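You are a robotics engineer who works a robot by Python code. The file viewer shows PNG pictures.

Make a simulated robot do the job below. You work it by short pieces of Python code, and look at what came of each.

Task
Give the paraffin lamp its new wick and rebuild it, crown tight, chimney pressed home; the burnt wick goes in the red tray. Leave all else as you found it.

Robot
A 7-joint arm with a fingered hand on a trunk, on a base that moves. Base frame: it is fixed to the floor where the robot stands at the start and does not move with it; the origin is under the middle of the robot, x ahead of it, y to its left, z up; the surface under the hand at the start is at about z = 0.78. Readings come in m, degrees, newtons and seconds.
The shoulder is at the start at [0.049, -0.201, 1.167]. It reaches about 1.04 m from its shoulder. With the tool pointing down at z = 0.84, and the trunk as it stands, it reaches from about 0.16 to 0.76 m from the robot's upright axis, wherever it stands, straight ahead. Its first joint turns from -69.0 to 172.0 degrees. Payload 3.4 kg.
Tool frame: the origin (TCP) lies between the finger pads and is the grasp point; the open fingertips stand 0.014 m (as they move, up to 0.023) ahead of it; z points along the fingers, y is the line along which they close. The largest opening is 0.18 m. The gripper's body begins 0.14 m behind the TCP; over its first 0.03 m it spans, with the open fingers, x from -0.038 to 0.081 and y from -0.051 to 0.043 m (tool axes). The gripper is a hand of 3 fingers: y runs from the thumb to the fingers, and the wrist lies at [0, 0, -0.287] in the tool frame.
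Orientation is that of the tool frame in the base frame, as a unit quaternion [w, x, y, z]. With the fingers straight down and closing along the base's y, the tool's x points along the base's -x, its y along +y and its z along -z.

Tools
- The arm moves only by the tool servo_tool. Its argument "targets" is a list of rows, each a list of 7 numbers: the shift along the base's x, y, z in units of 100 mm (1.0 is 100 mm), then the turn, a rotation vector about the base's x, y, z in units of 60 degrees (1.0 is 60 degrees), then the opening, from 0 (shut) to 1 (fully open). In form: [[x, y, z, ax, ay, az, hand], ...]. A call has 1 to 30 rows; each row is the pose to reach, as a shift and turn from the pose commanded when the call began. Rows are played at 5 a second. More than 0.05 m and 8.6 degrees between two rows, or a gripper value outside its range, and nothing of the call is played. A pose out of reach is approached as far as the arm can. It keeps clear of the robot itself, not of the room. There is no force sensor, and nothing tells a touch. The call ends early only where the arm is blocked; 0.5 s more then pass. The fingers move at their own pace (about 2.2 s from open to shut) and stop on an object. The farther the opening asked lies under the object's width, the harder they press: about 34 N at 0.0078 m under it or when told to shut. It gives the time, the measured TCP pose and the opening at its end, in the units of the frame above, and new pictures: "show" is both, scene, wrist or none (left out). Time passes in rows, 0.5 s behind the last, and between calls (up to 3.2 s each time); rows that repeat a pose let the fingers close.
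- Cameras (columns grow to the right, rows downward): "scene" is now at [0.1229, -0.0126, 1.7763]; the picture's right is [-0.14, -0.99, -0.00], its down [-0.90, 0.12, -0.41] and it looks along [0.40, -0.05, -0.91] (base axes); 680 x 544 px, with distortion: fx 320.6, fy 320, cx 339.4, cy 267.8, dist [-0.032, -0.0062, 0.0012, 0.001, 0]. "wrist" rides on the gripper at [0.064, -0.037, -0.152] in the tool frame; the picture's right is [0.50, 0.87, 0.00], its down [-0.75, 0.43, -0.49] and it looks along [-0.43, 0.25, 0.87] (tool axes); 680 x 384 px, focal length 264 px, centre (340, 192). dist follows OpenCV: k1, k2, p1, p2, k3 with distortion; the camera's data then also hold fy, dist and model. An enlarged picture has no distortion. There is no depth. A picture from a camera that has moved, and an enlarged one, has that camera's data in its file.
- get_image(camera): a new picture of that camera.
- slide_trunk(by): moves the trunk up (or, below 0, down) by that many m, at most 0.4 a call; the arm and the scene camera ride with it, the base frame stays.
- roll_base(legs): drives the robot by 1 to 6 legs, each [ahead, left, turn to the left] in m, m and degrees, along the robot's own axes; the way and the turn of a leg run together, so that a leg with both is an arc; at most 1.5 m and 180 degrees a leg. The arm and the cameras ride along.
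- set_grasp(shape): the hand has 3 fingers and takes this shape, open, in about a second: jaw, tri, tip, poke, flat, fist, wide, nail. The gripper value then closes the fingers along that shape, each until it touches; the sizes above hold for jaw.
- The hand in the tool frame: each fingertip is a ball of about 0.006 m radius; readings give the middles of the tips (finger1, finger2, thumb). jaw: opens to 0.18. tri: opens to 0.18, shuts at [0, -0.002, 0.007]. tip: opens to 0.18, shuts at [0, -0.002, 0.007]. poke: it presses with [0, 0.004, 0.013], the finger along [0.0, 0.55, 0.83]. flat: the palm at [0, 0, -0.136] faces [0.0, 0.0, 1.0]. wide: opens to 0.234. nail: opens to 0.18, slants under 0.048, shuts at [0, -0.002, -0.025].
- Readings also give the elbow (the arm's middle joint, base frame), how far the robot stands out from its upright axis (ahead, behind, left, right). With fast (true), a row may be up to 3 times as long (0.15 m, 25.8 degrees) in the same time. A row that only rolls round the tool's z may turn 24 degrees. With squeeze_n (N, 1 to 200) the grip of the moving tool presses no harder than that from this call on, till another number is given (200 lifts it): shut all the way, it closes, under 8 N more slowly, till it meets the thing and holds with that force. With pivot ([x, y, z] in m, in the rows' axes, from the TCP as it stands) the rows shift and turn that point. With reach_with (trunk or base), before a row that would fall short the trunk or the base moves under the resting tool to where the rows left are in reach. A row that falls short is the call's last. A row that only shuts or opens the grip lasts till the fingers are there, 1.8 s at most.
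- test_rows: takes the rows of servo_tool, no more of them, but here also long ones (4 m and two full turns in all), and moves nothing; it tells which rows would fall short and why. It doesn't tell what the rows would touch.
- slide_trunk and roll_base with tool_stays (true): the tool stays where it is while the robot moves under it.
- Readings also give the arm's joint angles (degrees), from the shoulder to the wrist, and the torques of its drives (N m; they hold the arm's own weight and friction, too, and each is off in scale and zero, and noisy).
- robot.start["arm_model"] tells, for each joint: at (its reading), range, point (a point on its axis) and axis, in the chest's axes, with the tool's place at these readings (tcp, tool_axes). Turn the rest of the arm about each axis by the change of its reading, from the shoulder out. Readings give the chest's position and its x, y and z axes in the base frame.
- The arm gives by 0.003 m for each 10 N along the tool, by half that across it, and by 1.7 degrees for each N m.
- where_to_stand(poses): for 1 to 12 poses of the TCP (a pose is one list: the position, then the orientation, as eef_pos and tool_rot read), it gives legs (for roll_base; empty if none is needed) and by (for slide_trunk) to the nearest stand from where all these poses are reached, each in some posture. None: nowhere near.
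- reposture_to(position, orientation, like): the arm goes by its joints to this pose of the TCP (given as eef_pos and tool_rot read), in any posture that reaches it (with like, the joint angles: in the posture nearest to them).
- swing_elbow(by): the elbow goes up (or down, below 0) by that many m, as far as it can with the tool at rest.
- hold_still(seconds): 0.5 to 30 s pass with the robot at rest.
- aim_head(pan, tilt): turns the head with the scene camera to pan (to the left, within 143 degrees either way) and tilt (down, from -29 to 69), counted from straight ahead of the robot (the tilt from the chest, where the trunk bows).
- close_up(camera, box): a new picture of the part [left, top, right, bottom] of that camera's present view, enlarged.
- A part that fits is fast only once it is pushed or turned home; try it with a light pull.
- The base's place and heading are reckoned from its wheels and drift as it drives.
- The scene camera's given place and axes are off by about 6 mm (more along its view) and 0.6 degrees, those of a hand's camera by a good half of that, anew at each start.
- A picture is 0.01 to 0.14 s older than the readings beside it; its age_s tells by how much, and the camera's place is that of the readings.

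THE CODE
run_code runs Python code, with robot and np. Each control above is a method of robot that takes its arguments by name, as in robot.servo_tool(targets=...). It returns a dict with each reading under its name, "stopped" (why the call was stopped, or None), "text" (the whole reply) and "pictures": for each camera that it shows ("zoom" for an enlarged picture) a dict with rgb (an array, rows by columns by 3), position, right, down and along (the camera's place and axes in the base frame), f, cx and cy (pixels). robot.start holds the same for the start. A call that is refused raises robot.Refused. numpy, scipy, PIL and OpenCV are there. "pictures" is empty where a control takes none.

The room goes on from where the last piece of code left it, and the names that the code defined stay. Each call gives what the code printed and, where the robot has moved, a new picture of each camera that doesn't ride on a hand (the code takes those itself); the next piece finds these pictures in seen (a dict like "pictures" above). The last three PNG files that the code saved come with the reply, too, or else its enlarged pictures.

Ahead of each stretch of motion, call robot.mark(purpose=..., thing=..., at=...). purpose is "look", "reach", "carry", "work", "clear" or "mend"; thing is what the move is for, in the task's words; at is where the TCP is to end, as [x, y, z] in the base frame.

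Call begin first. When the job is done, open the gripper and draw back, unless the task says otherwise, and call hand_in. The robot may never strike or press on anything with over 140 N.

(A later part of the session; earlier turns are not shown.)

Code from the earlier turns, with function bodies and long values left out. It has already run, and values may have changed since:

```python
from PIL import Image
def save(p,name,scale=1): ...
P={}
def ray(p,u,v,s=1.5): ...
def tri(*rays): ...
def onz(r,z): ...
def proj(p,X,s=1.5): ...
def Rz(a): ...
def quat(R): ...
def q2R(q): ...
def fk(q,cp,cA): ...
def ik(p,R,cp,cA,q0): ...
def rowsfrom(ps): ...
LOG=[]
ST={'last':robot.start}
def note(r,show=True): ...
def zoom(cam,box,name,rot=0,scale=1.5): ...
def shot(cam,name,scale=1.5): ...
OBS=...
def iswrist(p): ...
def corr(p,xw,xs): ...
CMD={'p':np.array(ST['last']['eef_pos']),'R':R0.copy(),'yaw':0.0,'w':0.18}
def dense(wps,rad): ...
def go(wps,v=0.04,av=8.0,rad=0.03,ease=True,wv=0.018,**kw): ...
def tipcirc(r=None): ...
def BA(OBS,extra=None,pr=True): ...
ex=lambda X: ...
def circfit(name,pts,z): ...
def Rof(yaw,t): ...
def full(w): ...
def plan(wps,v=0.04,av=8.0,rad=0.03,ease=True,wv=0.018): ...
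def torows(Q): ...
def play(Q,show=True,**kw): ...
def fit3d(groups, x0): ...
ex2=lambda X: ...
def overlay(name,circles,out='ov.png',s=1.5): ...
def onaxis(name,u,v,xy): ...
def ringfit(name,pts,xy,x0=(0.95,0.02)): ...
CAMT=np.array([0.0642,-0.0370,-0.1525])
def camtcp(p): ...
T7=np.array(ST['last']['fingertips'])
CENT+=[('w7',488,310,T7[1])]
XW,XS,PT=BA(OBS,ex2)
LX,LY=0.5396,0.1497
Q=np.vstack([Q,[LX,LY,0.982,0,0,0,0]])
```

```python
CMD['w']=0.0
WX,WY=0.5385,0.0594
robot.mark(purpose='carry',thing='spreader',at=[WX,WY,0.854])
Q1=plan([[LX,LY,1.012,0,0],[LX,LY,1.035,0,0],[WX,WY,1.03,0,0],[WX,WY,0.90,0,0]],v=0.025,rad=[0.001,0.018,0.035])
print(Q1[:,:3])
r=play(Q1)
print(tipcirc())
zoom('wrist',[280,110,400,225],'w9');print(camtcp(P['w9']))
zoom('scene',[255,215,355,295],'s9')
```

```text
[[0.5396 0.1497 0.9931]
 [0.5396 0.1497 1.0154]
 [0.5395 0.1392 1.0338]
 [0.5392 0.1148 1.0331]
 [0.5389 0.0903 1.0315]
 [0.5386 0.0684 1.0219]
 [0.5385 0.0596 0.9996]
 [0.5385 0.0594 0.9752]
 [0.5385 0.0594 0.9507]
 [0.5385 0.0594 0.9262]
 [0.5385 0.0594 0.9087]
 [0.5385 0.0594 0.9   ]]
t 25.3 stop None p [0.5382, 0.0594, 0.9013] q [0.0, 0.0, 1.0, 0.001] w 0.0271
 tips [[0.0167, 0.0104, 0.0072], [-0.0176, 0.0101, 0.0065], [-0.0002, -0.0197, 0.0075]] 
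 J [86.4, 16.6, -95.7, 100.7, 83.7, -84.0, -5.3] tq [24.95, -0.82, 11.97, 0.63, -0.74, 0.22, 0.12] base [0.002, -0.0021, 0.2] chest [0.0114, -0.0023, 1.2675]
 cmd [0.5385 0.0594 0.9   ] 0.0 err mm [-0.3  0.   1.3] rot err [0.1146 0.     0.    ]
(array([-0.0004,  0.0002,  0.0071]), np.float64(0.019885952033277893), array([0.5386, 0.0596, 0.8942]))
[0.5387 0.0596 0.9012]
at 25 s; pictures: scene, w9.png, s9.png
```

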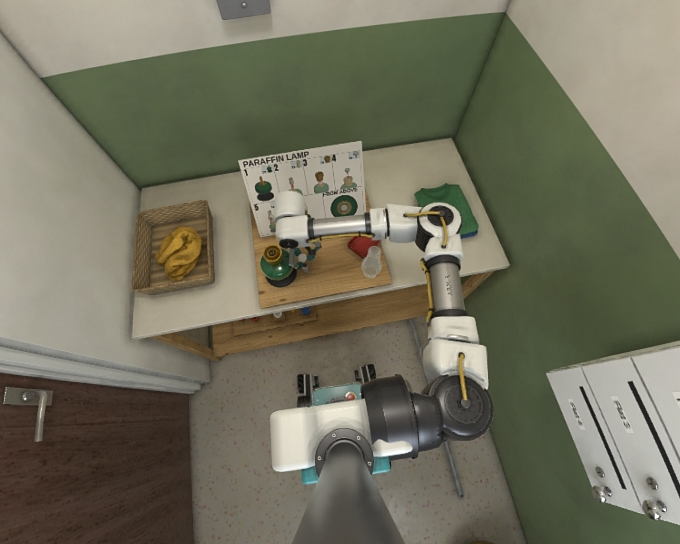

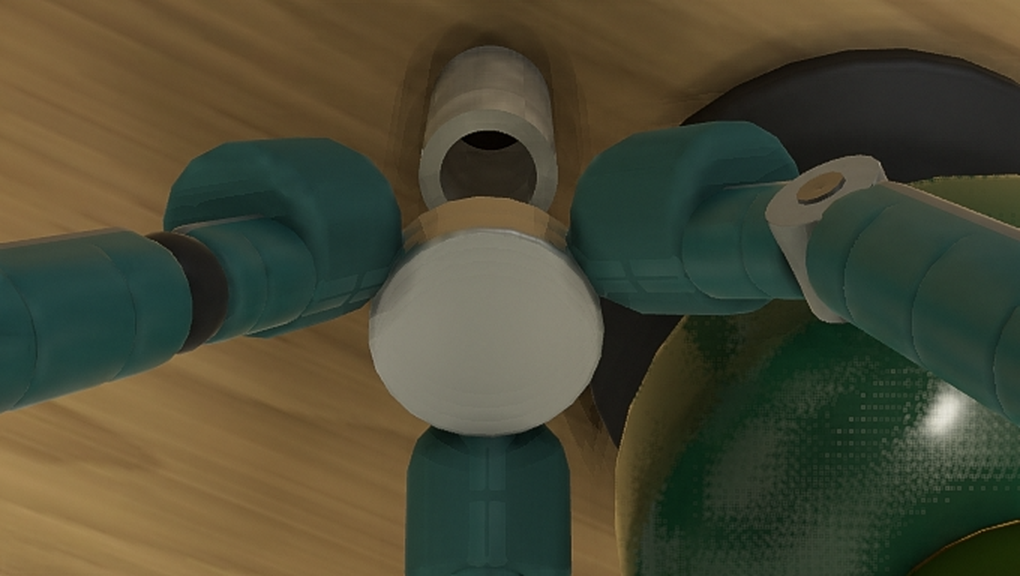

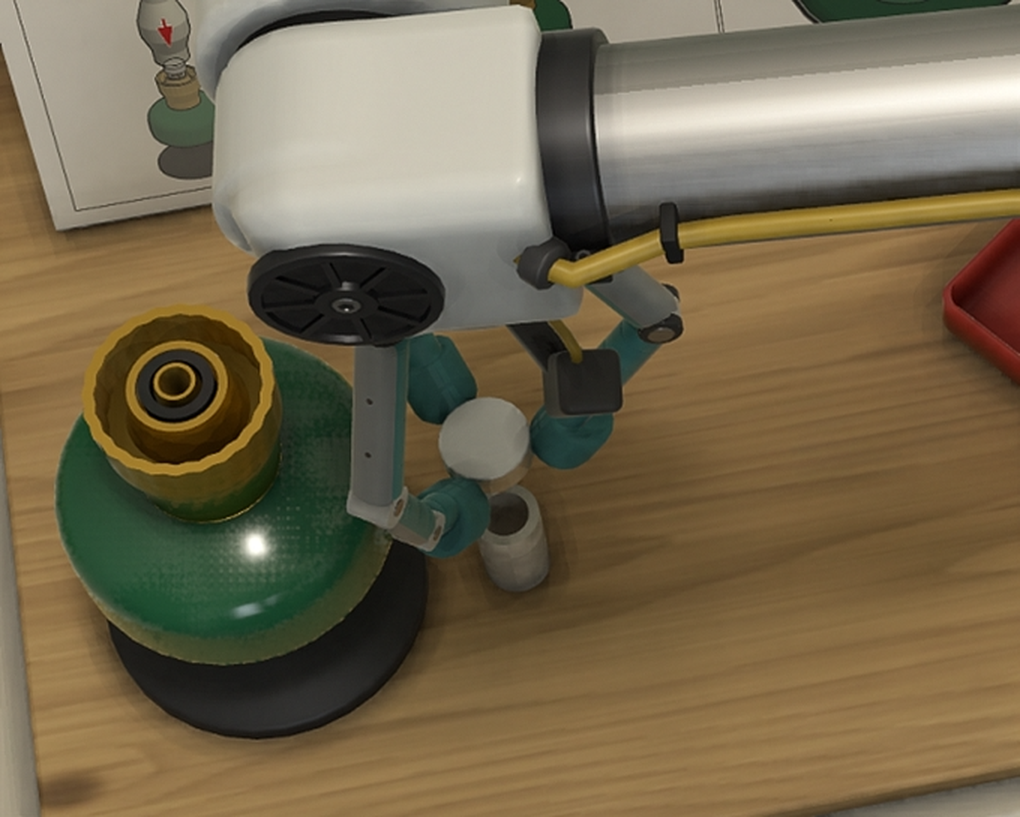

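```python
P['w9']['eef']=camtcp(P['w9']);P['w8']['eef']=camtcp(P['w8'])
for z in [0.835,0.838,0.841]:
    print('wick out',circfit('w9',[(419,177),(557,177),(488,110),(438,130),(538,130),(427,208),(550,208)],z))
print('wick in',circfit('w9',[(440,180),(537,180),(488,131),(454,145),(523,145)],0.838))
print('wick bottom',ringfit('w9',[(488,45),(455,57),(523,57),(437,85),(542,85)],[WX,WY],(0.8,0.012)))
print('head',circfit('w9',[(370,335),(604,335),(485,230),(487,436),(403,408),(572,405)],0.9807-0.9834+0.9012))
print('head w8',circfit('w8',[(346,297),(617,297),(480,175),(482,414),(385,380),(580,378)],0.9807))
zoom('scene',[255,240,295,272],'s9b')
```

```text
wick out (array([0.5401, 0.0601, 0.835 ]), np.float64(0.0119), array([-0.    , -0.0001, -0.    ,  0.    ,  0.0001,  0.    ,  0.0001]))
wick out (array([0.5392, 0.0596, 0.838 ]), np.float64(0.0118), array([-0.    , -0.0001, -0.    ,  0.    ,  0.0001,  0.    ,  0.0001]))
wick out (array([0.5383, 0.0591, 0.841 ]), np.float64(0.0116), array([-0.    , -0.0001, -0.    ,  0.    ,  0.0001,  0.    ,  0.0001]))
wick in (array([0.5392, 0.0597, 0.838 ]), np.float64(0.0082), array([ 0., -0.,  0., -0.,  0.]))
wick bottom (array([0.794 , 0.0109]), array([ 0.1,  0.3, -0.3,  0.3, -0.4]))
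head (array([0.5394, 0.0602, 0.8985]), np.float64(0.0151), array([ 0.    ,  0.0002, -0.0001, -0.0003,  0.0002,  0.    ]))
head w8 (array([0.5408, 0.1506, 0.9807]), np.float64(0.0152), array([ 0.0001,  0.0002, -0.0001, -0.0003,  0.0001,  0.    ]))
at 25 s; pictures: s9b.png
```

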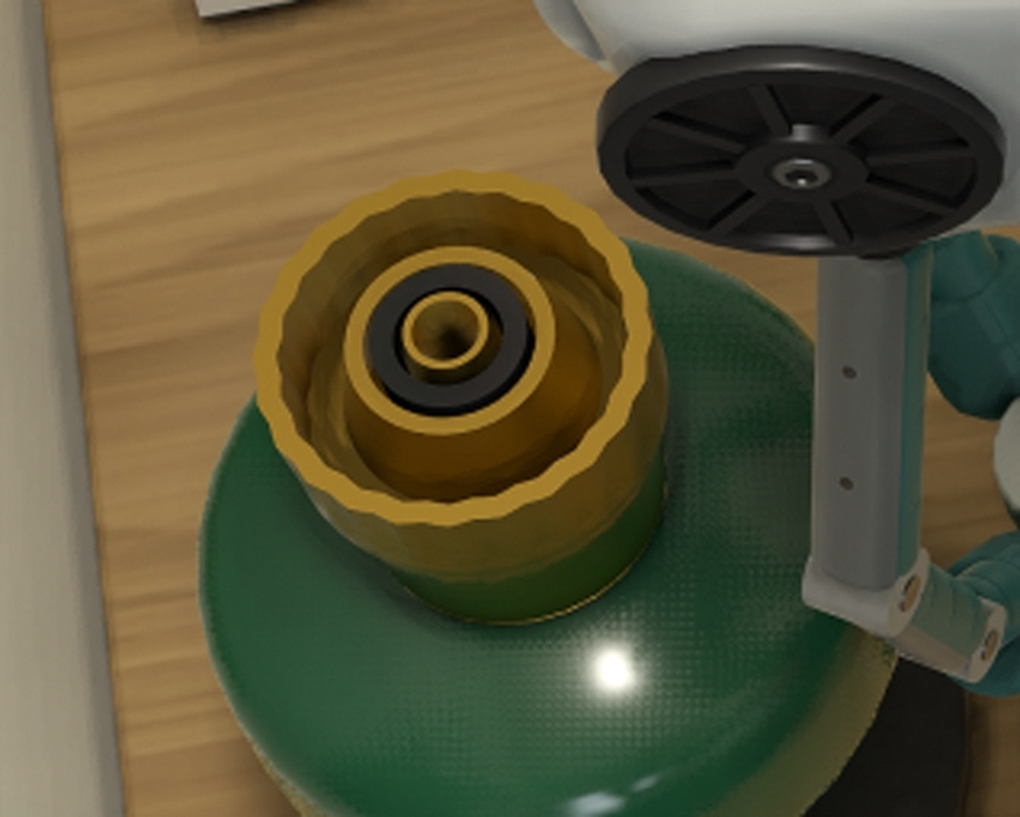

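```python
WX,WY=0.5383,0.0590
Q=plan([[WX,WY,0.858,0,0]],v=0.014)
Q=np.vstack([Q]+[[WX,WY,z,0,0,0,0] for z in [0.854,0.852]])
r=play(Q)
zoom('wrist',[280,110,400,225],'w10');print(camtcp(P['w10']))
robot.mark(purpose='clear',thing='spreader',at=[WX,WY,0.90])
r=play([[WX,WY,0.852,0,0.043]])
zoom('wrist',[280,110,400,225],'w11');print(camtcp(P['w11']))
zoom('scene',[255,215,355,295],'s11')
```

```text
t 27.3 stop None p [0.5383, 0.0579, 0.853] q [0.0, 0.0, 1.0, 0.001] w 0.0258
 tips [[0.0168, 0.0087, 0.0075], [-0.0176, 0.0101, 0.0065], [-0.0002, -0.0197, 0.0075]] 
 J [82.3, 16.0, -98.1, 98.6, 79.5, -81.0, -6.0] tq [25.44, -1.05, 12.25, 0.39, -0.78, 0.17, -0.11] base [0.002, -0.0021, 0.2] chest [0.0114, -0.0023, 1.2675]
 cmd [0.5383 0.059  0.852 ] 0.0 err mm [ 0.  -1.1  1. ] rot err [0.1146 0.     0.    ]
[0.5389 0.0584 0.8521]
t 28.4 stop None p [0.5383, 0.0579, 0.853] q [0.0, 0.0, 1.0, 0.001] w 0.0428
 tips [[0.0245, 0.0142, 0.0073], [-0.0241, 0.0139, 0.0066], [-0.0004, -0.0277, 0.0062]] 
 J [82.3, 16.0, -98.1, 98.6, 79.5, -81.0, -6.0] tq [25.91, -0.32, 11.73, 0.35, -0.74, 0.11, -0.07] base [0.002, -0.0021, 0.2] chest [0.0114, -0.0023, 1.2675]
 cmd [0.5383 0.059  0.852 ] 0.0 err mm [ 0.  -1.1  1. ] rot err [0.1146 0.     0.    ]
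[0.5389 0.0584 0.8521]
at 28 s; pictures: scene, w10.png, w11.png, s11.png
```

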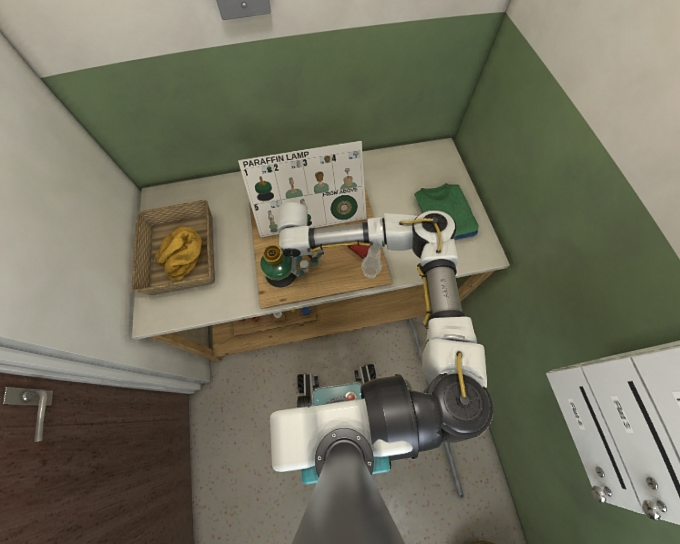

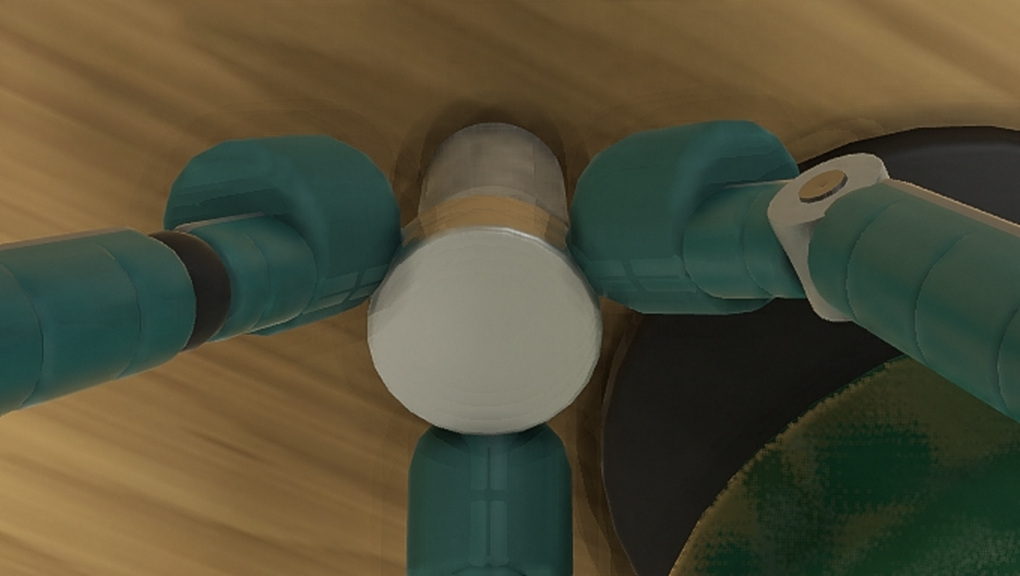

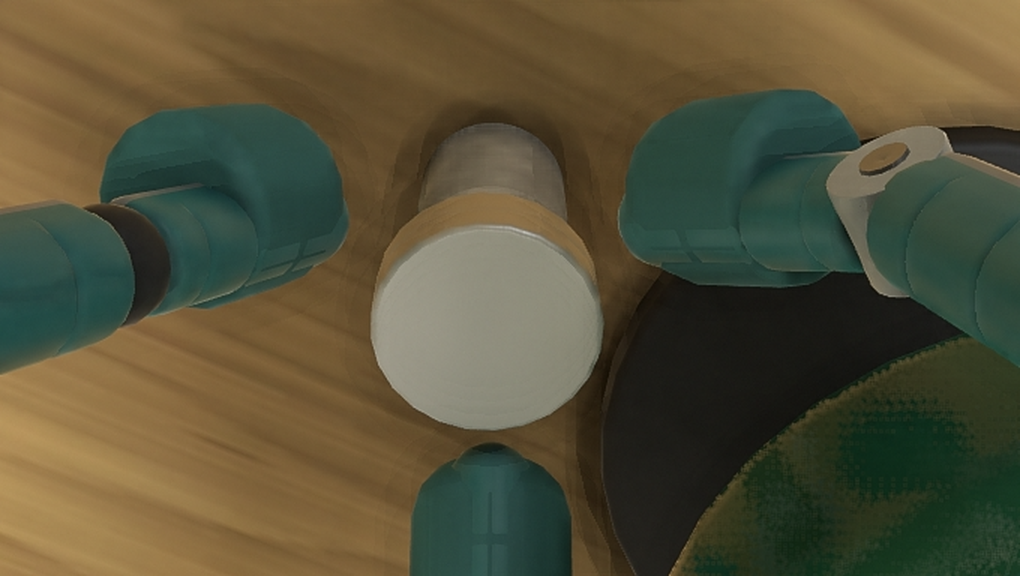

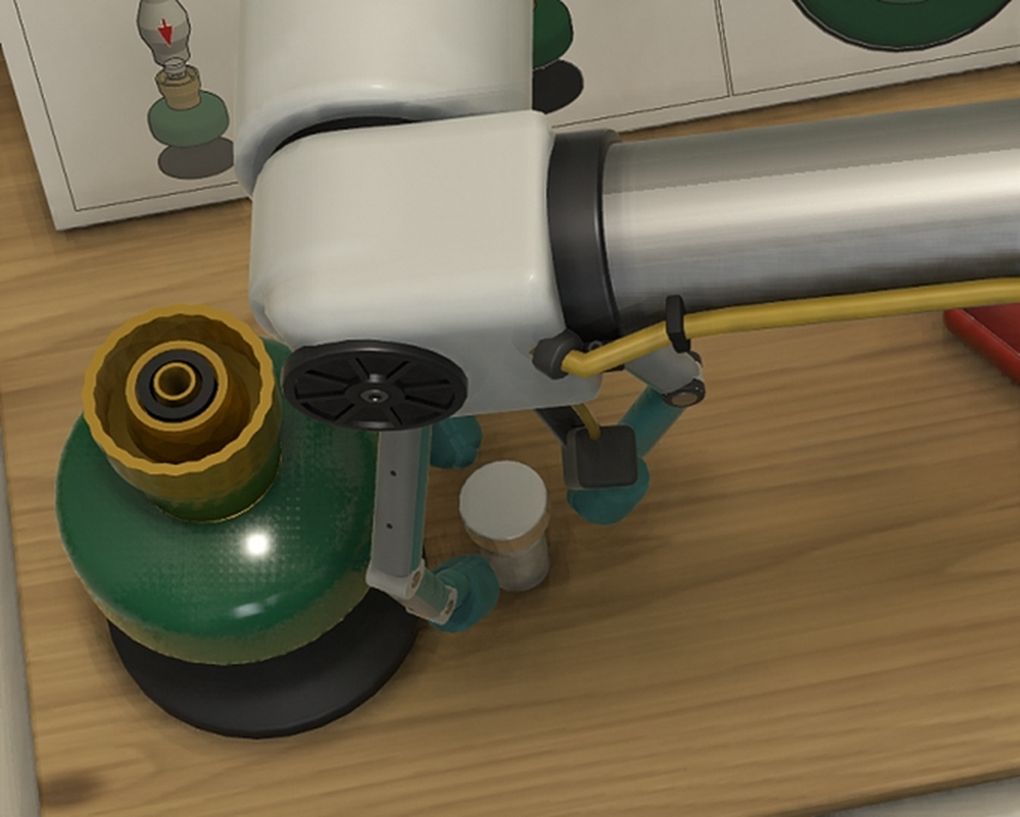

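```python
LX,LY=0.5403,0.1500
Q=plan([[WX,WY,0.90,0,0.046],[WX,WY,0.992,0,0.055],[LX,LY-0.01,1.003,-115,0.078],[LX,LY,0.983,-150,0.08]],v=0.04,av=8.4,rad=[0.001,0.012,0.01])
print(len(Q));print(Q[:,:5])
print(robot.test_rows(targets=torows(Q))['text'])
robot.mark(purpose='reach',thing='crown',at=[LX,LY,0.956])
r=play(Q)
zoom('wrist',[280,100,400,210],'w12');print(camtcp(P['w12']))
shot('wrist','w12f')
```

```text
23
[[   0.5383    0.059     0.8699    0.        0.0441]
 [   0.5383    0.059     0.9057    0.        0.0466]
 [   0.5383    0.059     0.945     0.        0.0504]
 [   0.5383    0.0594    0.9842   -0.6225    0.0544]
 [   0.5385    0.0653    0.9919   -8.8884    0.0567]
 [   0.5386    0.0711    0.9936  -17.1544    0.0584]
 [   0.5387    0.0769    0.9944  -25.4203    0.0601]
 [   0.5389    0.0827    0.9952  -33.6863    0.0617]
 [   0.539     0.0885    0.996   -41.9522    0.0634]
 [   0.5392    0.0944    0.9968  -50.2182    0.065 ]
 [   0.5393    0.1002    0.9976  -58.4841    0.0667]
 [   0.5395    0.106     0.9984  -66.7501    0.0684]
 [   0.5396    0.1118    0.9992  -75.016     0.07  ]
 [   0.5397    0.1177    1.      -83.282     0.0717]
 [   0.5399    0.1235    1.0008  -91.5479    0.0733]
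 [   0.54      0.1293    1.0015  -99.8139    0.075 ]
 [   0.5402    0.1347    1.0017 -108.0798    0.0765]
 [   0.5402    0.1391    1.0002 -116.3458    0.0776]
 [   0.5403    0.1425    0.9971 -124.6117    0.0785]
 [   0.5403    0.1451    0.9928 -132.8777    0.079 ]
 [   0.5403    0.1475    0.9881 -141.1436    0.0795]
 [   0.5403    0.1492    0.9847 -147.0479    0.0798]
 [   0.5403    0.15      0.983  -150.        0.08  ]]
every row is in reach
fingertips at the last pose, as now bent (base frame): [[0.568, 0.149, 0.977], [0.526, 0.125, 0.977], [0.526, 0.174, 0.977]]
t 33.5 stop None p [0.5394, 0.1499, 0.985] q [-0.001, 0.966, 0.258, -0.001] w 0.0789
 tips [[0.0394, 0.023, 0.0068], [-0.0411, 0.0227, 0.0074], [-0.0008, -0.046, 0.0069]] 
 J [94.3, 4.1, -92.6, 90.2, 92.9, -87.6, 146.0] tq [25.87, -0.13, 11.78, -1.24, -0.83, 0.09, 0.04] base [0.002, -0.0021, 0.2] chest [0.011, -0.0026, 1.2683]
 cmd [0.5403 0.15   0.983 ] -150.0 err mm [-0.9 -0.1  2. ] rot err [ 0.081   0.1404 -0.0929]
[0.5394 0.1496 0.9841]
at 34 s; pictures: scene, w12.png, w12f.png
```

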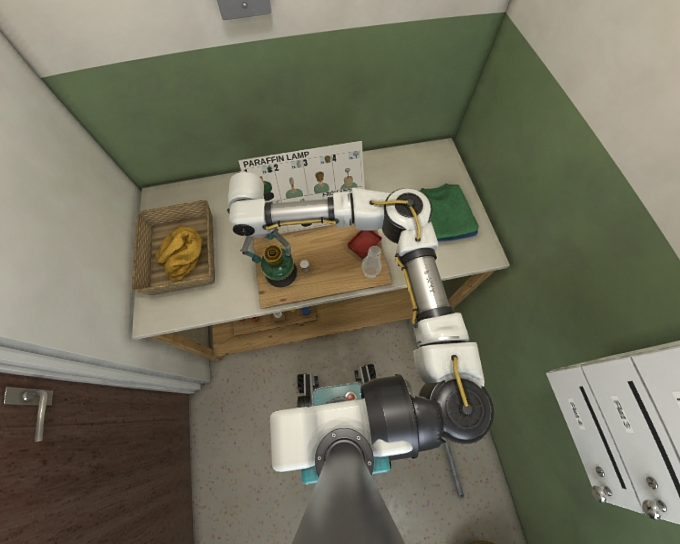

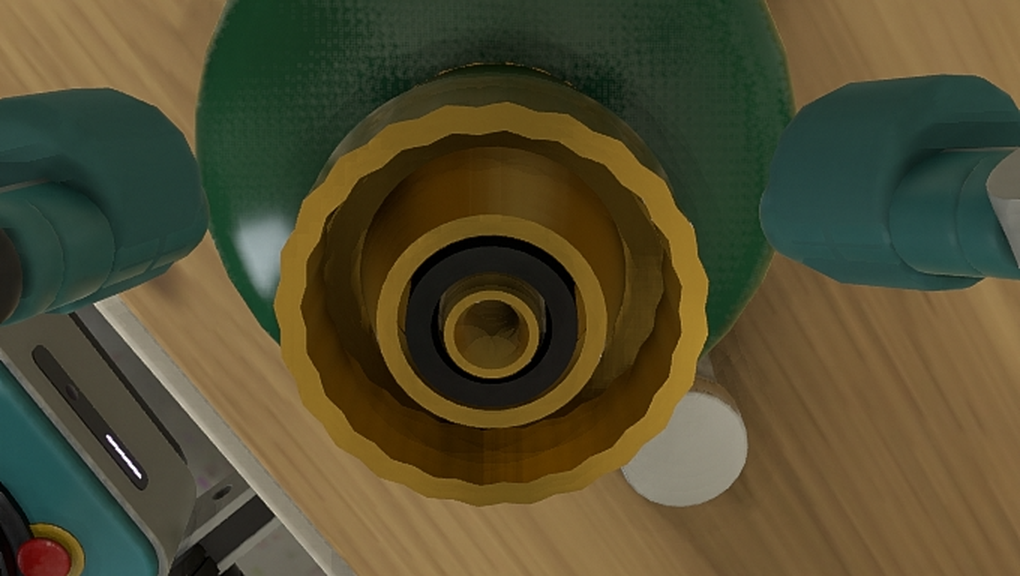

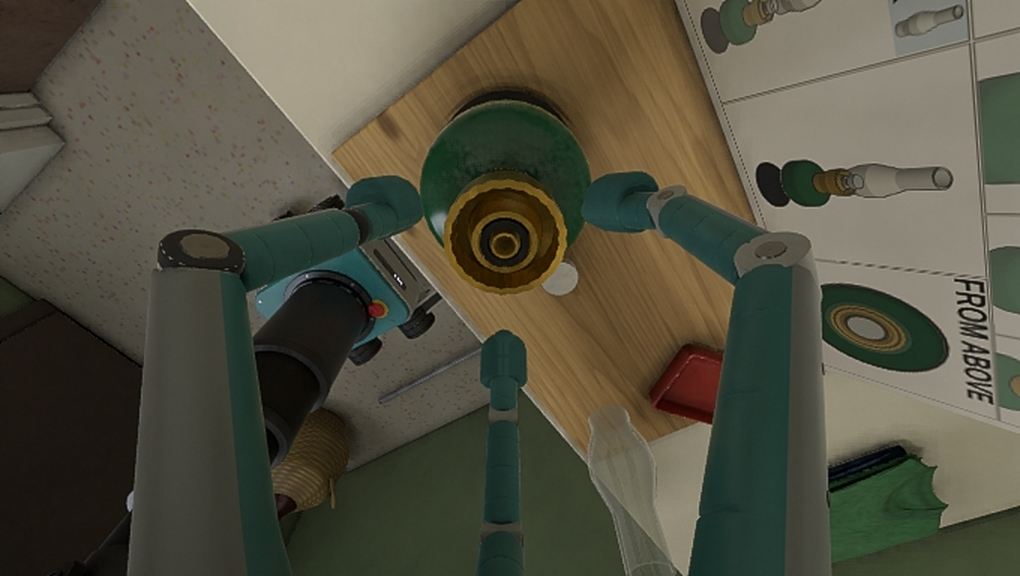

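```python
def sync(n): P[n]['eef']=camtcp(P[n])
for n in P:
    if iswrist(P[n]): sync(n)
def cpx(name,pts,z):
    c,r,e=circfit(name,pts,z); u,v=proj(corr(P[name],XW,XS),c)[0]
    print(name,c,r,e); return (name,float(u),float(v))
OBS['crown']=[cpx('w7b',[(283,230),(515,66),(390,95),(625,100),(330,410),(490,488),(640,440)],0.958),
 cpx('w6_lamp',[(345,415),(362,375),(410,335),(500,295),(600,277),(660,287),(681,325),(660,368),(375,447),(440,452)],0.958),
 cpx('w12',[(275,310),(710,310),(490,102),(490,506),(335,160),(650,165),(335,440),(650,440)],0.958),
 cpx('s9b',[(254,360),(654,325),(470,170),(445,527),(305,232),(600,218),(310,470),(600,470)],0.958)]
OBS['spr2']=[cpx('w11',[(371,327),(604,327),(487,226),(487,430),(405,400),(570,400)],0.849),
 cpx('w12',[(748,442),(683,506),(640,492),(730,487),(720,398)],0.849),('s11',503,499)]
OBS['corner']+=[('w12f',331,153)]
OBS['knot']+=[('w12f',388,125)]
OBS['cornerR']+=[]
ex3=lambda X:ex2(X)+list((X['crown'][:2]-X['spr'][:2])/0.0005)
XW,XS,PT=BA(OBS,ex3)
AX=PT['crown'][:2]
print('tube out',ringfit('w12',[(444,333),(539,333),(491,290),(491,378)],AX,(0.96,0.0066)),circfit('w12',[(444,333),(539,333),(491,290),(491,378)],0.962))
print('tube in',ringfit('w12',[(454,333),(529,333),(491,299),(491,369)],AX,(0.96,0.0066)))
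print('cone out',ringfit('w12',[(376,320),(607,320),(491,214),(491,428)],AX,(0.96,0.016)))
print('cone in',ringfit('w12',[(398,320),(585,320),(491,234),(491,409)],AX,(0.96,0.016)))
print('wick in',ringfit('w12',[(432,325),(551,325),(491,273),(491,383)],AX,(0.96,0.008)))
```

```text
w7b [0.5391 0.1495 0.958 ] 0.0299 [ 0.0002 -0.     -0.0002  0.0002 -0.0001  0.0001 -0.0001]
w6_lamp [0.5389 0.147  0.958 ] 0.0298 [ 0.0005  0.0003  0.     -0.0005 -0.0002  0.0001 -0.0002  0.0008  0.0002 -0.0011]
w12 [0.5406 0.1496 0.958 ] 0.03 [ 0.      0.0002 -0.0002  0.0002  0.0002  0.     -0.0002 -0.0002]
s9b [0.5392 0.1492 0.958 ] 0.0303 [ 0.0002 -0.0002 -0.0003 -0.      0.0011 -0.0006 -0.0013  0.0011]
w11 [0.5392 0.0589 0.849 ] 0.0149 [ 0.0002  0.0002 -0.0002 -0.0002  0.     -0.    ]
w12 [0.5392 0.0599 0.849 ] 0.0152 [-0.0003  0.0001 -0.0001  0.0001  0.0001]
cost 26.1 xw [ 0.0027 -0.0011 -0.0003] [ 0.0276  0.1846 -0.0752] xs [-0.0028 -0.0002 -0.0008] [-0.4135 -0.3575 -0.02  ] rb 0.006
spr [0.5402 0.1498 0.9803] [0.0004 0.0004 0.0029]
wick [0.5384 0.0594 0.838 ] [0.001  0.0006 0.0036]
chim [0.54   0.1499 1.1111] [0.0005 0.0004 0.0028]
corner [0.4166 0.2301 0.7937] [0.0008 0.0008 0.0031]
knot [0.4725 0.2237 0.7941] [0.0009 0.0009 0.0032]
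knot2 [0.4343 0.1502 0.7941] [0.0009 0.0011 0.0032]
trayL [ 0.6154 -0.107   0.8151] [0.0015 0.0011 0.0036]
trayF [ 0.6827 -0.1854  0.8151] [0.0019 0.0012 0.0035]
trayR [ 0.6211 -0.2383  0.8151] [0.0018 0.0018 0.0036]
cardBR [ 0.7225 -0.1977  0.8006] [0.0018 0.0013 0.0036]
cardTL [0.8418 0.228  1.0604] [0.0142 0.0051 0.009 ]
cornerR [ 0.4465 -0.2442  0.7937] [0.0009 0.0009 0.0032]
crown [0.5403 0.1497 0.958 ] [0.0004 0.0004 0.0029]
spr2 [0.5389 0.0591 0.849 ] [0.0005 0.0005 0.003 ]
tube out (array([0.9639, 0.0064]), array([-0.3,  0.2,  0. ,  0. ])) (array([0.5401, 0.1488, 0.962 ]), np.float64(0.0065), array([-0., -0.,  0.,  0.]))
tube in (array([0.9639, 0.0051]), array([-0.3,  0.2,  0. ,  0. ]))
cone out (array([0.9607, 0.0158]), array([-0.2,  0.2, -0. ,  0. ]))
cone in (array([0.9604, 0.0129]), array([-0.3,  0.2,  0.1,  0.1]))
wick in (array([0.962 , 0.0081]), array([-0.2,  0.2, -0. ,  0. ]))
at 34 s; pictures: none, as the robot has not moved
```

```python
LX,LY=0.5403,0.1497
CMD['p']=np.array([0.5396,0.1497,0.9843])
Q=plan([[LX,LY,0.968,-150,0.074],[LX,LY,0.9565,-150,0.068]],v=0.014,rad=0.004)
Q=np.vstack([Q,[LX,LY,0.9565,-150,0,0,0]])
r=play(Q,squeeze_n=30)
print(tipcirc())
zoom('wrist',[280,115,400,225],'w13');print(camtcp(P['w13']))
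zoom('scene',[250,235,310,295],'s13')
```

```text
t 36.1 stop None p [0.5406, 0.1515, 0.9559] q [-0.001, 0.966, 0.258, -0.001] w 0.0542
 tips [[0.0269, 0.0169, 0.0076], [-0.0297, 0.016, 0.0064], [-0.0008, -0.031, 0.007]] 
 J [92.0, 3.7, -94.2, 89.8, 90.5, -85.9, 146.2] tq [27.89, 0.99, 12.06, -0.4, -1.04, -0.53, -0.05] base [0.002, -0.0021, 0.2] chest [0.0131, -0.0005, 1.2686]
 cmd [0.5403 0.1497 0.9565] -150.0 err mm [ 0.3  1.8 -0.6] rot err [ 0.081   0.1404 -0.0929]
(array([-0.0012,  0.0012,  0.007 ]), np.float64(0.032167698723574445), array([0.5402, 0.1499, 0.9489]))
[0.541  0.1524 0.9546]
at 36 s; pictures: scene, w13.png, s13.png
```

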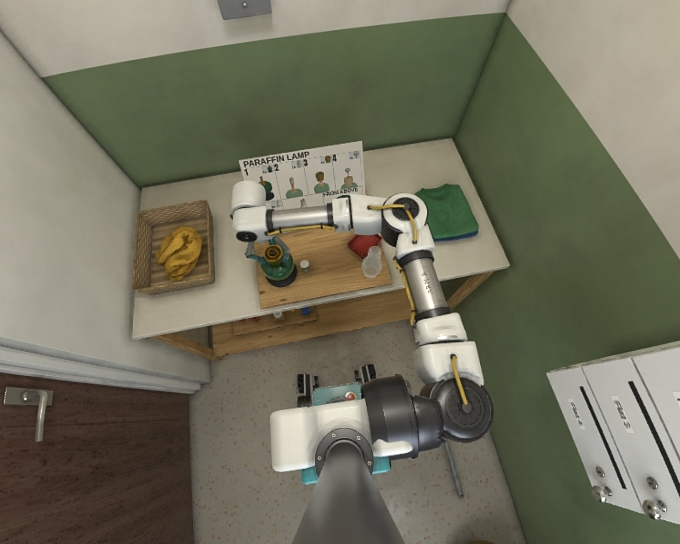

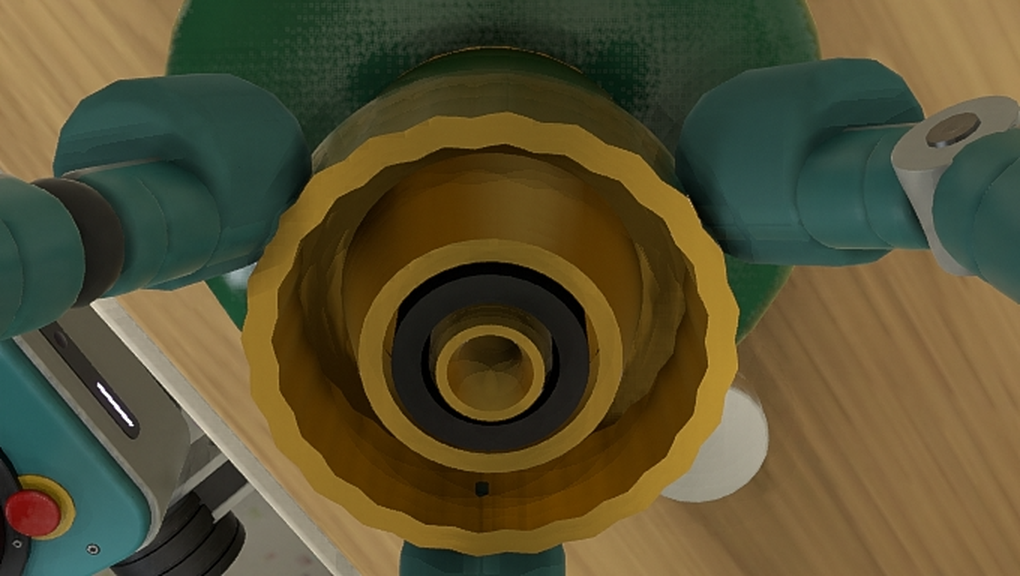

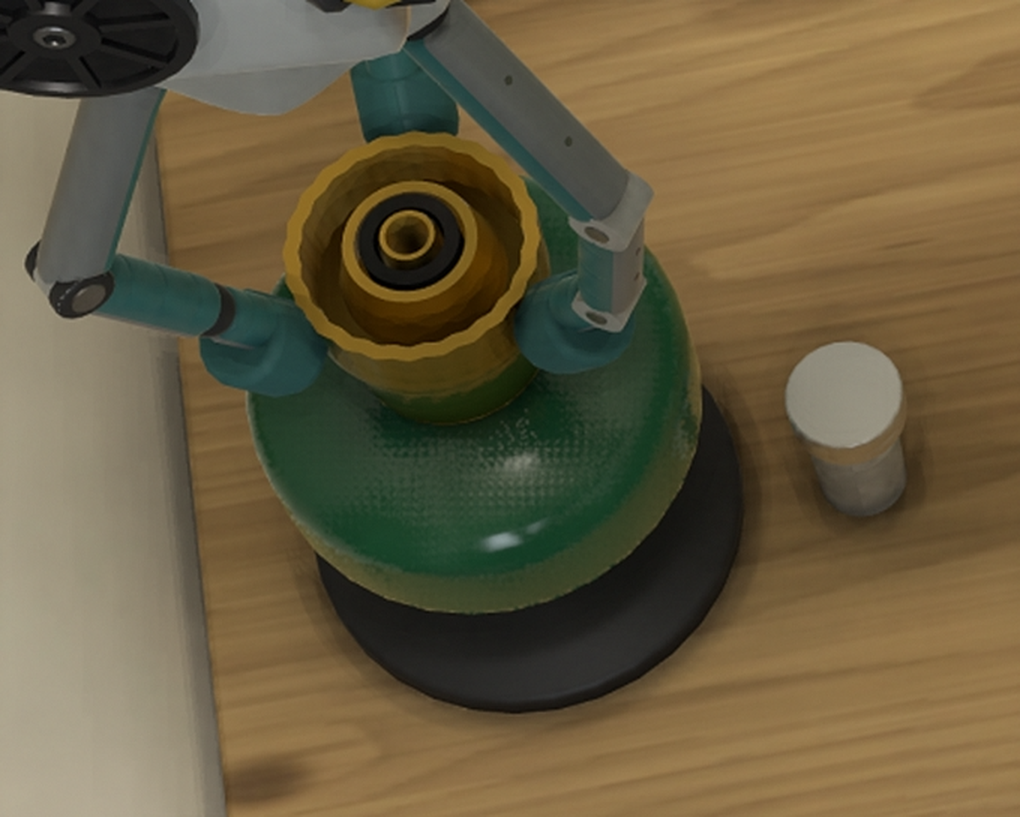

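```python
CMD['w']=0.0
def turnrows(yaws,zs,c,w=0.0,ax=None):
    ax=np.array([LX,LY]) if ax is None else np.array(ax)
    out=[]
    for y,z in zip(yaws,zs):
        o=Rof(y,[0,0])@np.array([c[0],c[1],0])
        out.append([ax[0]-o[0],ax[1]-o[1],z,y,w,0,0])
    return np.array(out)
CC=[-0.001,0.0025]
zoom('scene',[262,262,302,294],'s13b');zoom('wrist',[315,160,360,200],'w13b')
robot.mark(purpose='work',thing='crown',at=[LX,LY,0.958])
ys=[-148,-144,-138,-130,-122,-114,-107,-102]
r=play(turnrows(ys,np.linspace(0.9565,0.9572,len(ys)),CC))
print(tipcirc())
zoom('wrist',[280,115,400,225],'w14');print(camtcp(P['w14']))
zoom('scene',[262,262,302,294],'s14b')
zoom('scene',[250,235,310,295],'s14')
```

```text
t 38.4 stop None p [0.5382, 0.1507, 0.9547] q [0.0, 0.778, 0.628, 0.0] w 0.054
 tips [[0.0291, 0.0155, 0.0065], [-0.0284, 0.0176, 0.0075], [-0.0001, -0.0301, 0.006]] 
 J [91.6, 3.9, -93.7, 90.4, 90.0, -86.4, 98.6] tq [27.44, -1.32, 13.78, 0.13, -0.4, 0.36, -0.04] base [0.002, -0.0021, 0.2] chest [0.0124, -0.0027, 1.2678]
 cmd [0.5381 0.1512 0.9572] -102.0 err mm [ 0.1375 -0.4979 -2.5   ] rot err [ 0.      0.     -0.1792]
(array([-0.0002,  0.0021,  0.0067]), np.float64(0.03219902213213629), array([0.5402, 0.1501, 0.948 ]))
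[0.5388 0.1501 0.9552]
at 38 s; pictures: scene, w14.png, s14b.png, s14.png
```

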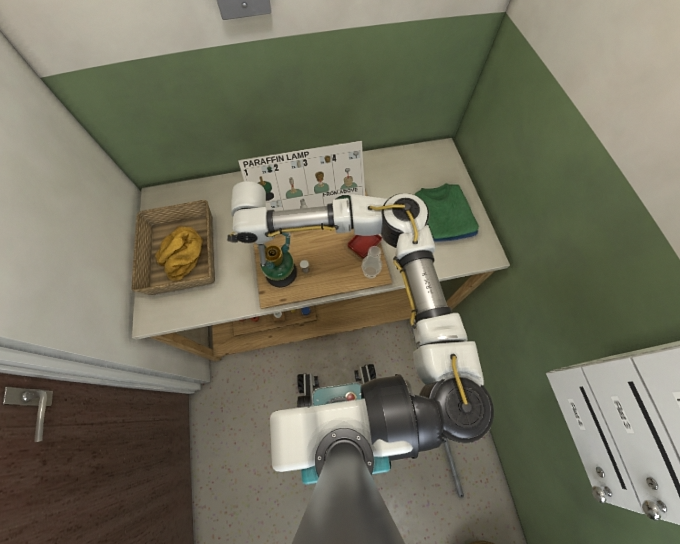

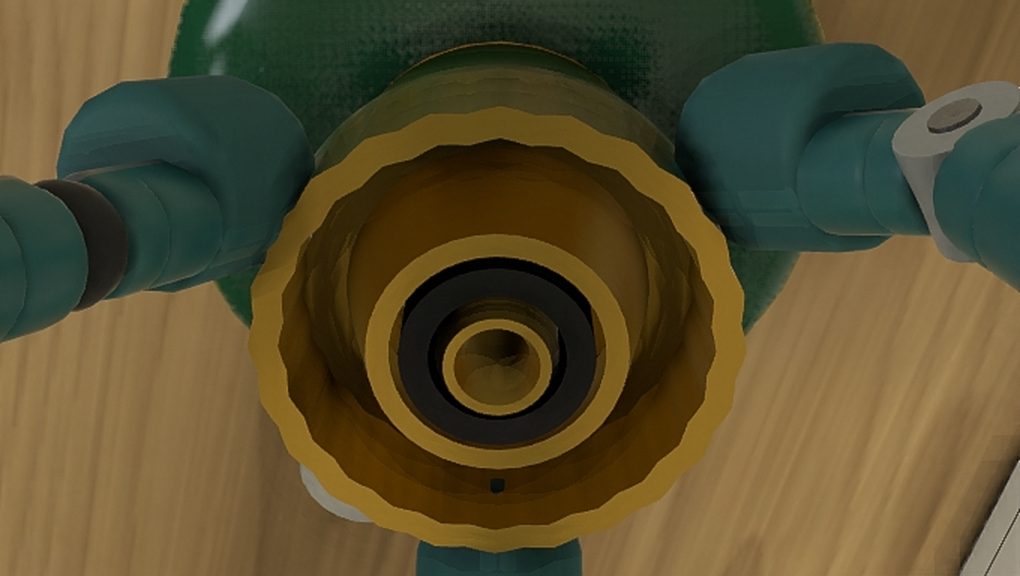

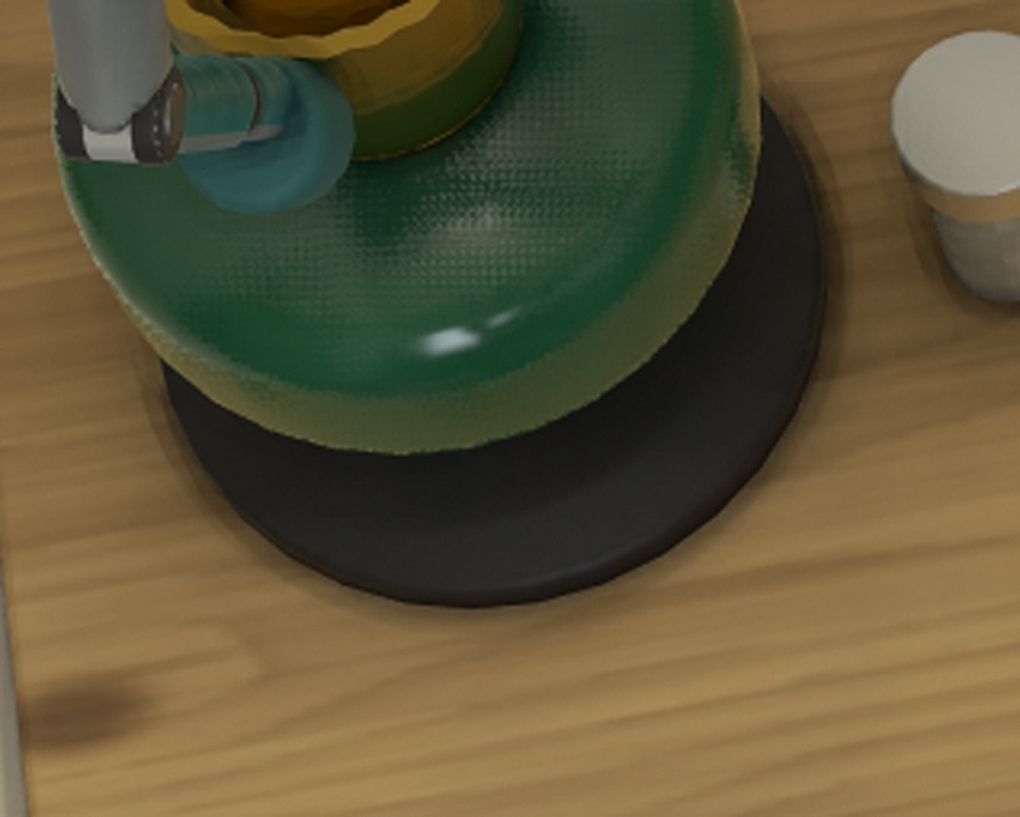

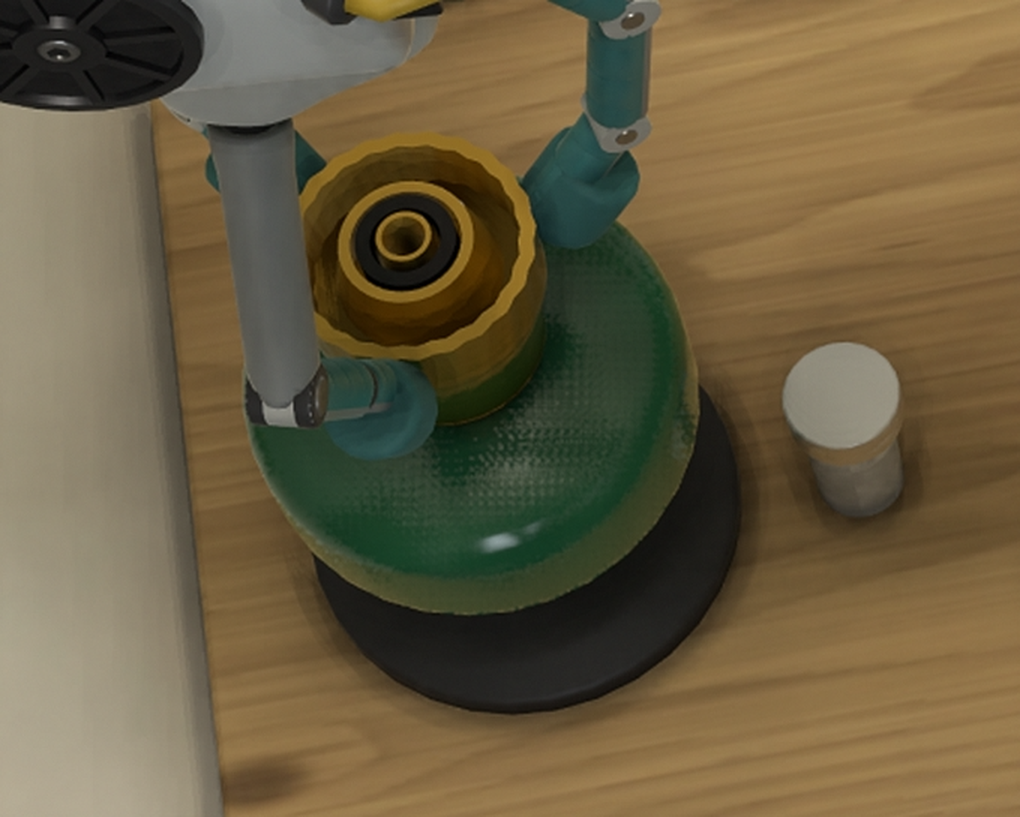

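```python
import cv2
def polar_edge(name,c,r0,r1,a0,a1,z,dark_inside=True):
    p=corr(P[name],XW,XS);img=P[name]['rgb'].astype(np.float32).sum(2)
    A=np.radians(np.arange(a0,a1,0.5));Rr=np.linspace(r0,r1,160)
    X=np.stack([c[0]+np.outer(np.cos(A),Rr),c[1]+np.outer(np.sin(A),Rr),np.full((len(A),len(Rr)),z)],-1).reshape(-1,3)
    uv=proj(p,X,1).astype(np.float32)
    I=cv2.remap(img,uv[:,0].reshape(len(A),-1),uv[:,1].reshape(len(A),-1),cv2.INTER_LINEAR)
    g=np.diff(cv2.GaussianBlur(I,(0,0),2),axis=1)*(1 if dark_inside else -1);g=np.maximum(g,0)**3
    return np.degrees(A),(g*Rr[1:]).sum(1)/g.sum(1)
for n in ['s13b','s14b']:
    a,e=polar_edge(n,[LX,LY],0.052,0.068,150,290,0.797)
    e=e-np.polyval(np.polyfit(a,e,4),a)
    best=[(abs((e*np.exp(-1j*N*np.radians(a))).mean())*2000,N,np.degrees(np.angle((e*np.exp(-1j*N*np.radians(a))).mean()))/N) for N in range(12,50)]
    print(n,sorted(best)[::-1][:3],[b for b in best if b[1] in(24,28,32)])
im=np.hstack([P['s13b']['rgb'],P['s14b']['rgb']]).astype(float);Image.fromarray(np.clip(im*1.8,0,255).astype(np.uint8)).save('cmp.png')
```

```text
s13b [(np.float64(0.09508370252141174), 35, np.float64(0.9118493174945297)), (np.float64(0.094770640503156), 34, np.float64(-3.1441456807550914)), (np.float64(0.08082542855011098), 19, np.float64(0.6793595259660185))] [(np.float64(0.0371688618800546), 24, np.float64(7.352456700570805)), (np.float64(0.038297207490024125), 28, np.float64(5.410517024394895)), (np.float64(0.03510342802857148), 32, np.float64(-4.828169067972637))]
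s14b [(np.float64(0.1343464971559848), 34, np.float64(-3.5922024558005465)), (np.float64(0.12033956846279205), 15, np.float64(-4.533173444366292)), (np.float64(0.11778758899209996), 16, np.float64(2.745368228692475))] [(np.float64(0.044678859924362165), 24, np.float64(-2.519298358428659)), (np.float64(0.03202145153264306), 28, np.float64(0.3340258536808887)), (np.float64(0.022680256499311414), 32, np.float64(-0.26603035722579216))]
at 38 s; pictures: cmp.png
```

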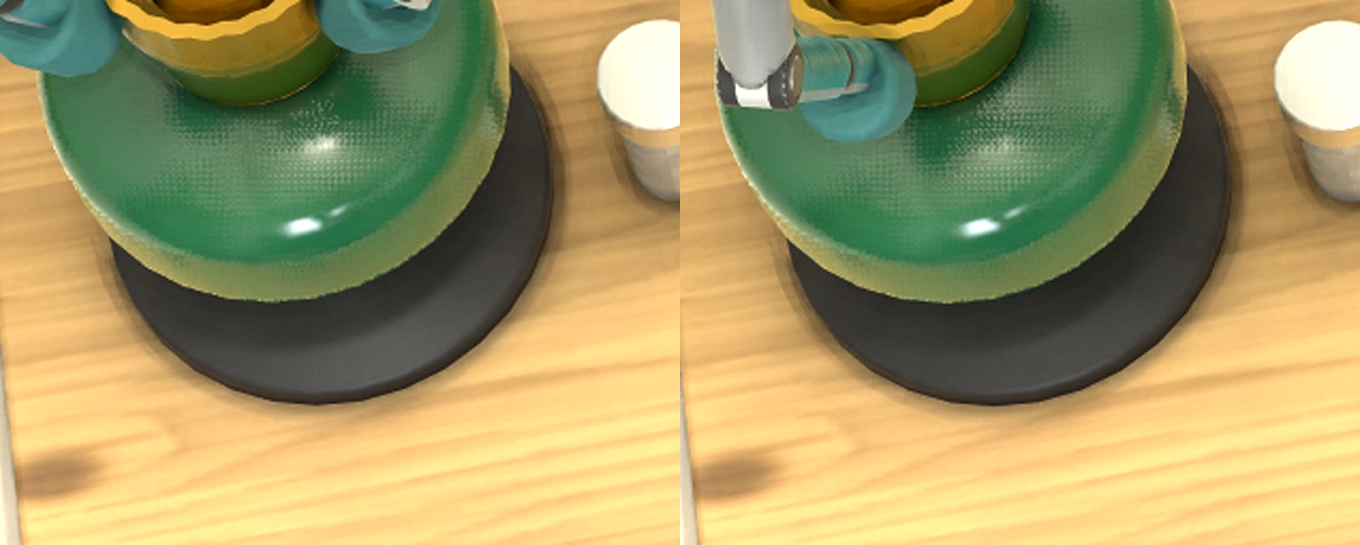

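```python
CC=[-0.0004,0.002]
ys=list(np.linspace(-102,24,16)[1:])
r=play(turnrows(ys,np.linspace(0.9572,0.9587,len(ys)),CC),squeeze_n=20)
print(tipcirc())
zoom('wrist',[280,115,400,225],'w15');print(camtcp(P['w15']))
zoom('scene',[250,235,310,295],'s15')
```

```text
t 42.1 stop None p [0.5407, 0.1489, 0.9568] q [-0.001, -0.208, 0.978, 0.0] w 0.0542
 tips [[0.0277, 0.0169, 0.0071], [-0.0285, 0.0163, 0.0068], [0.0001, -0.031, 0.0061]] 
 J [91.5, 4.3, -93.6, 90.3, 90.0, -86.4, -27.9] tq [28.11, 0.27, 12.12, -1.71, -1.1, -0.7, -0.13] base [0.002, -0.0021, 0.2] chest [0.011, -0.0007, 1.2683]
 cmd [0.5407 0.1477 0.9587] 24.0 err mm [-0.0481  1.1898 -1.9   ] rot err [-0.0238  0.1121  0.0134]
(array([-0.0002,  0.0011,  0.0067]), np.float64(0.032096023567645925), array([0.5405, 0.15  , 0.9501]))
[0.5396 0.1486 0.9566]
at 42 s; pictures: scene, w15.png, s15.png
```

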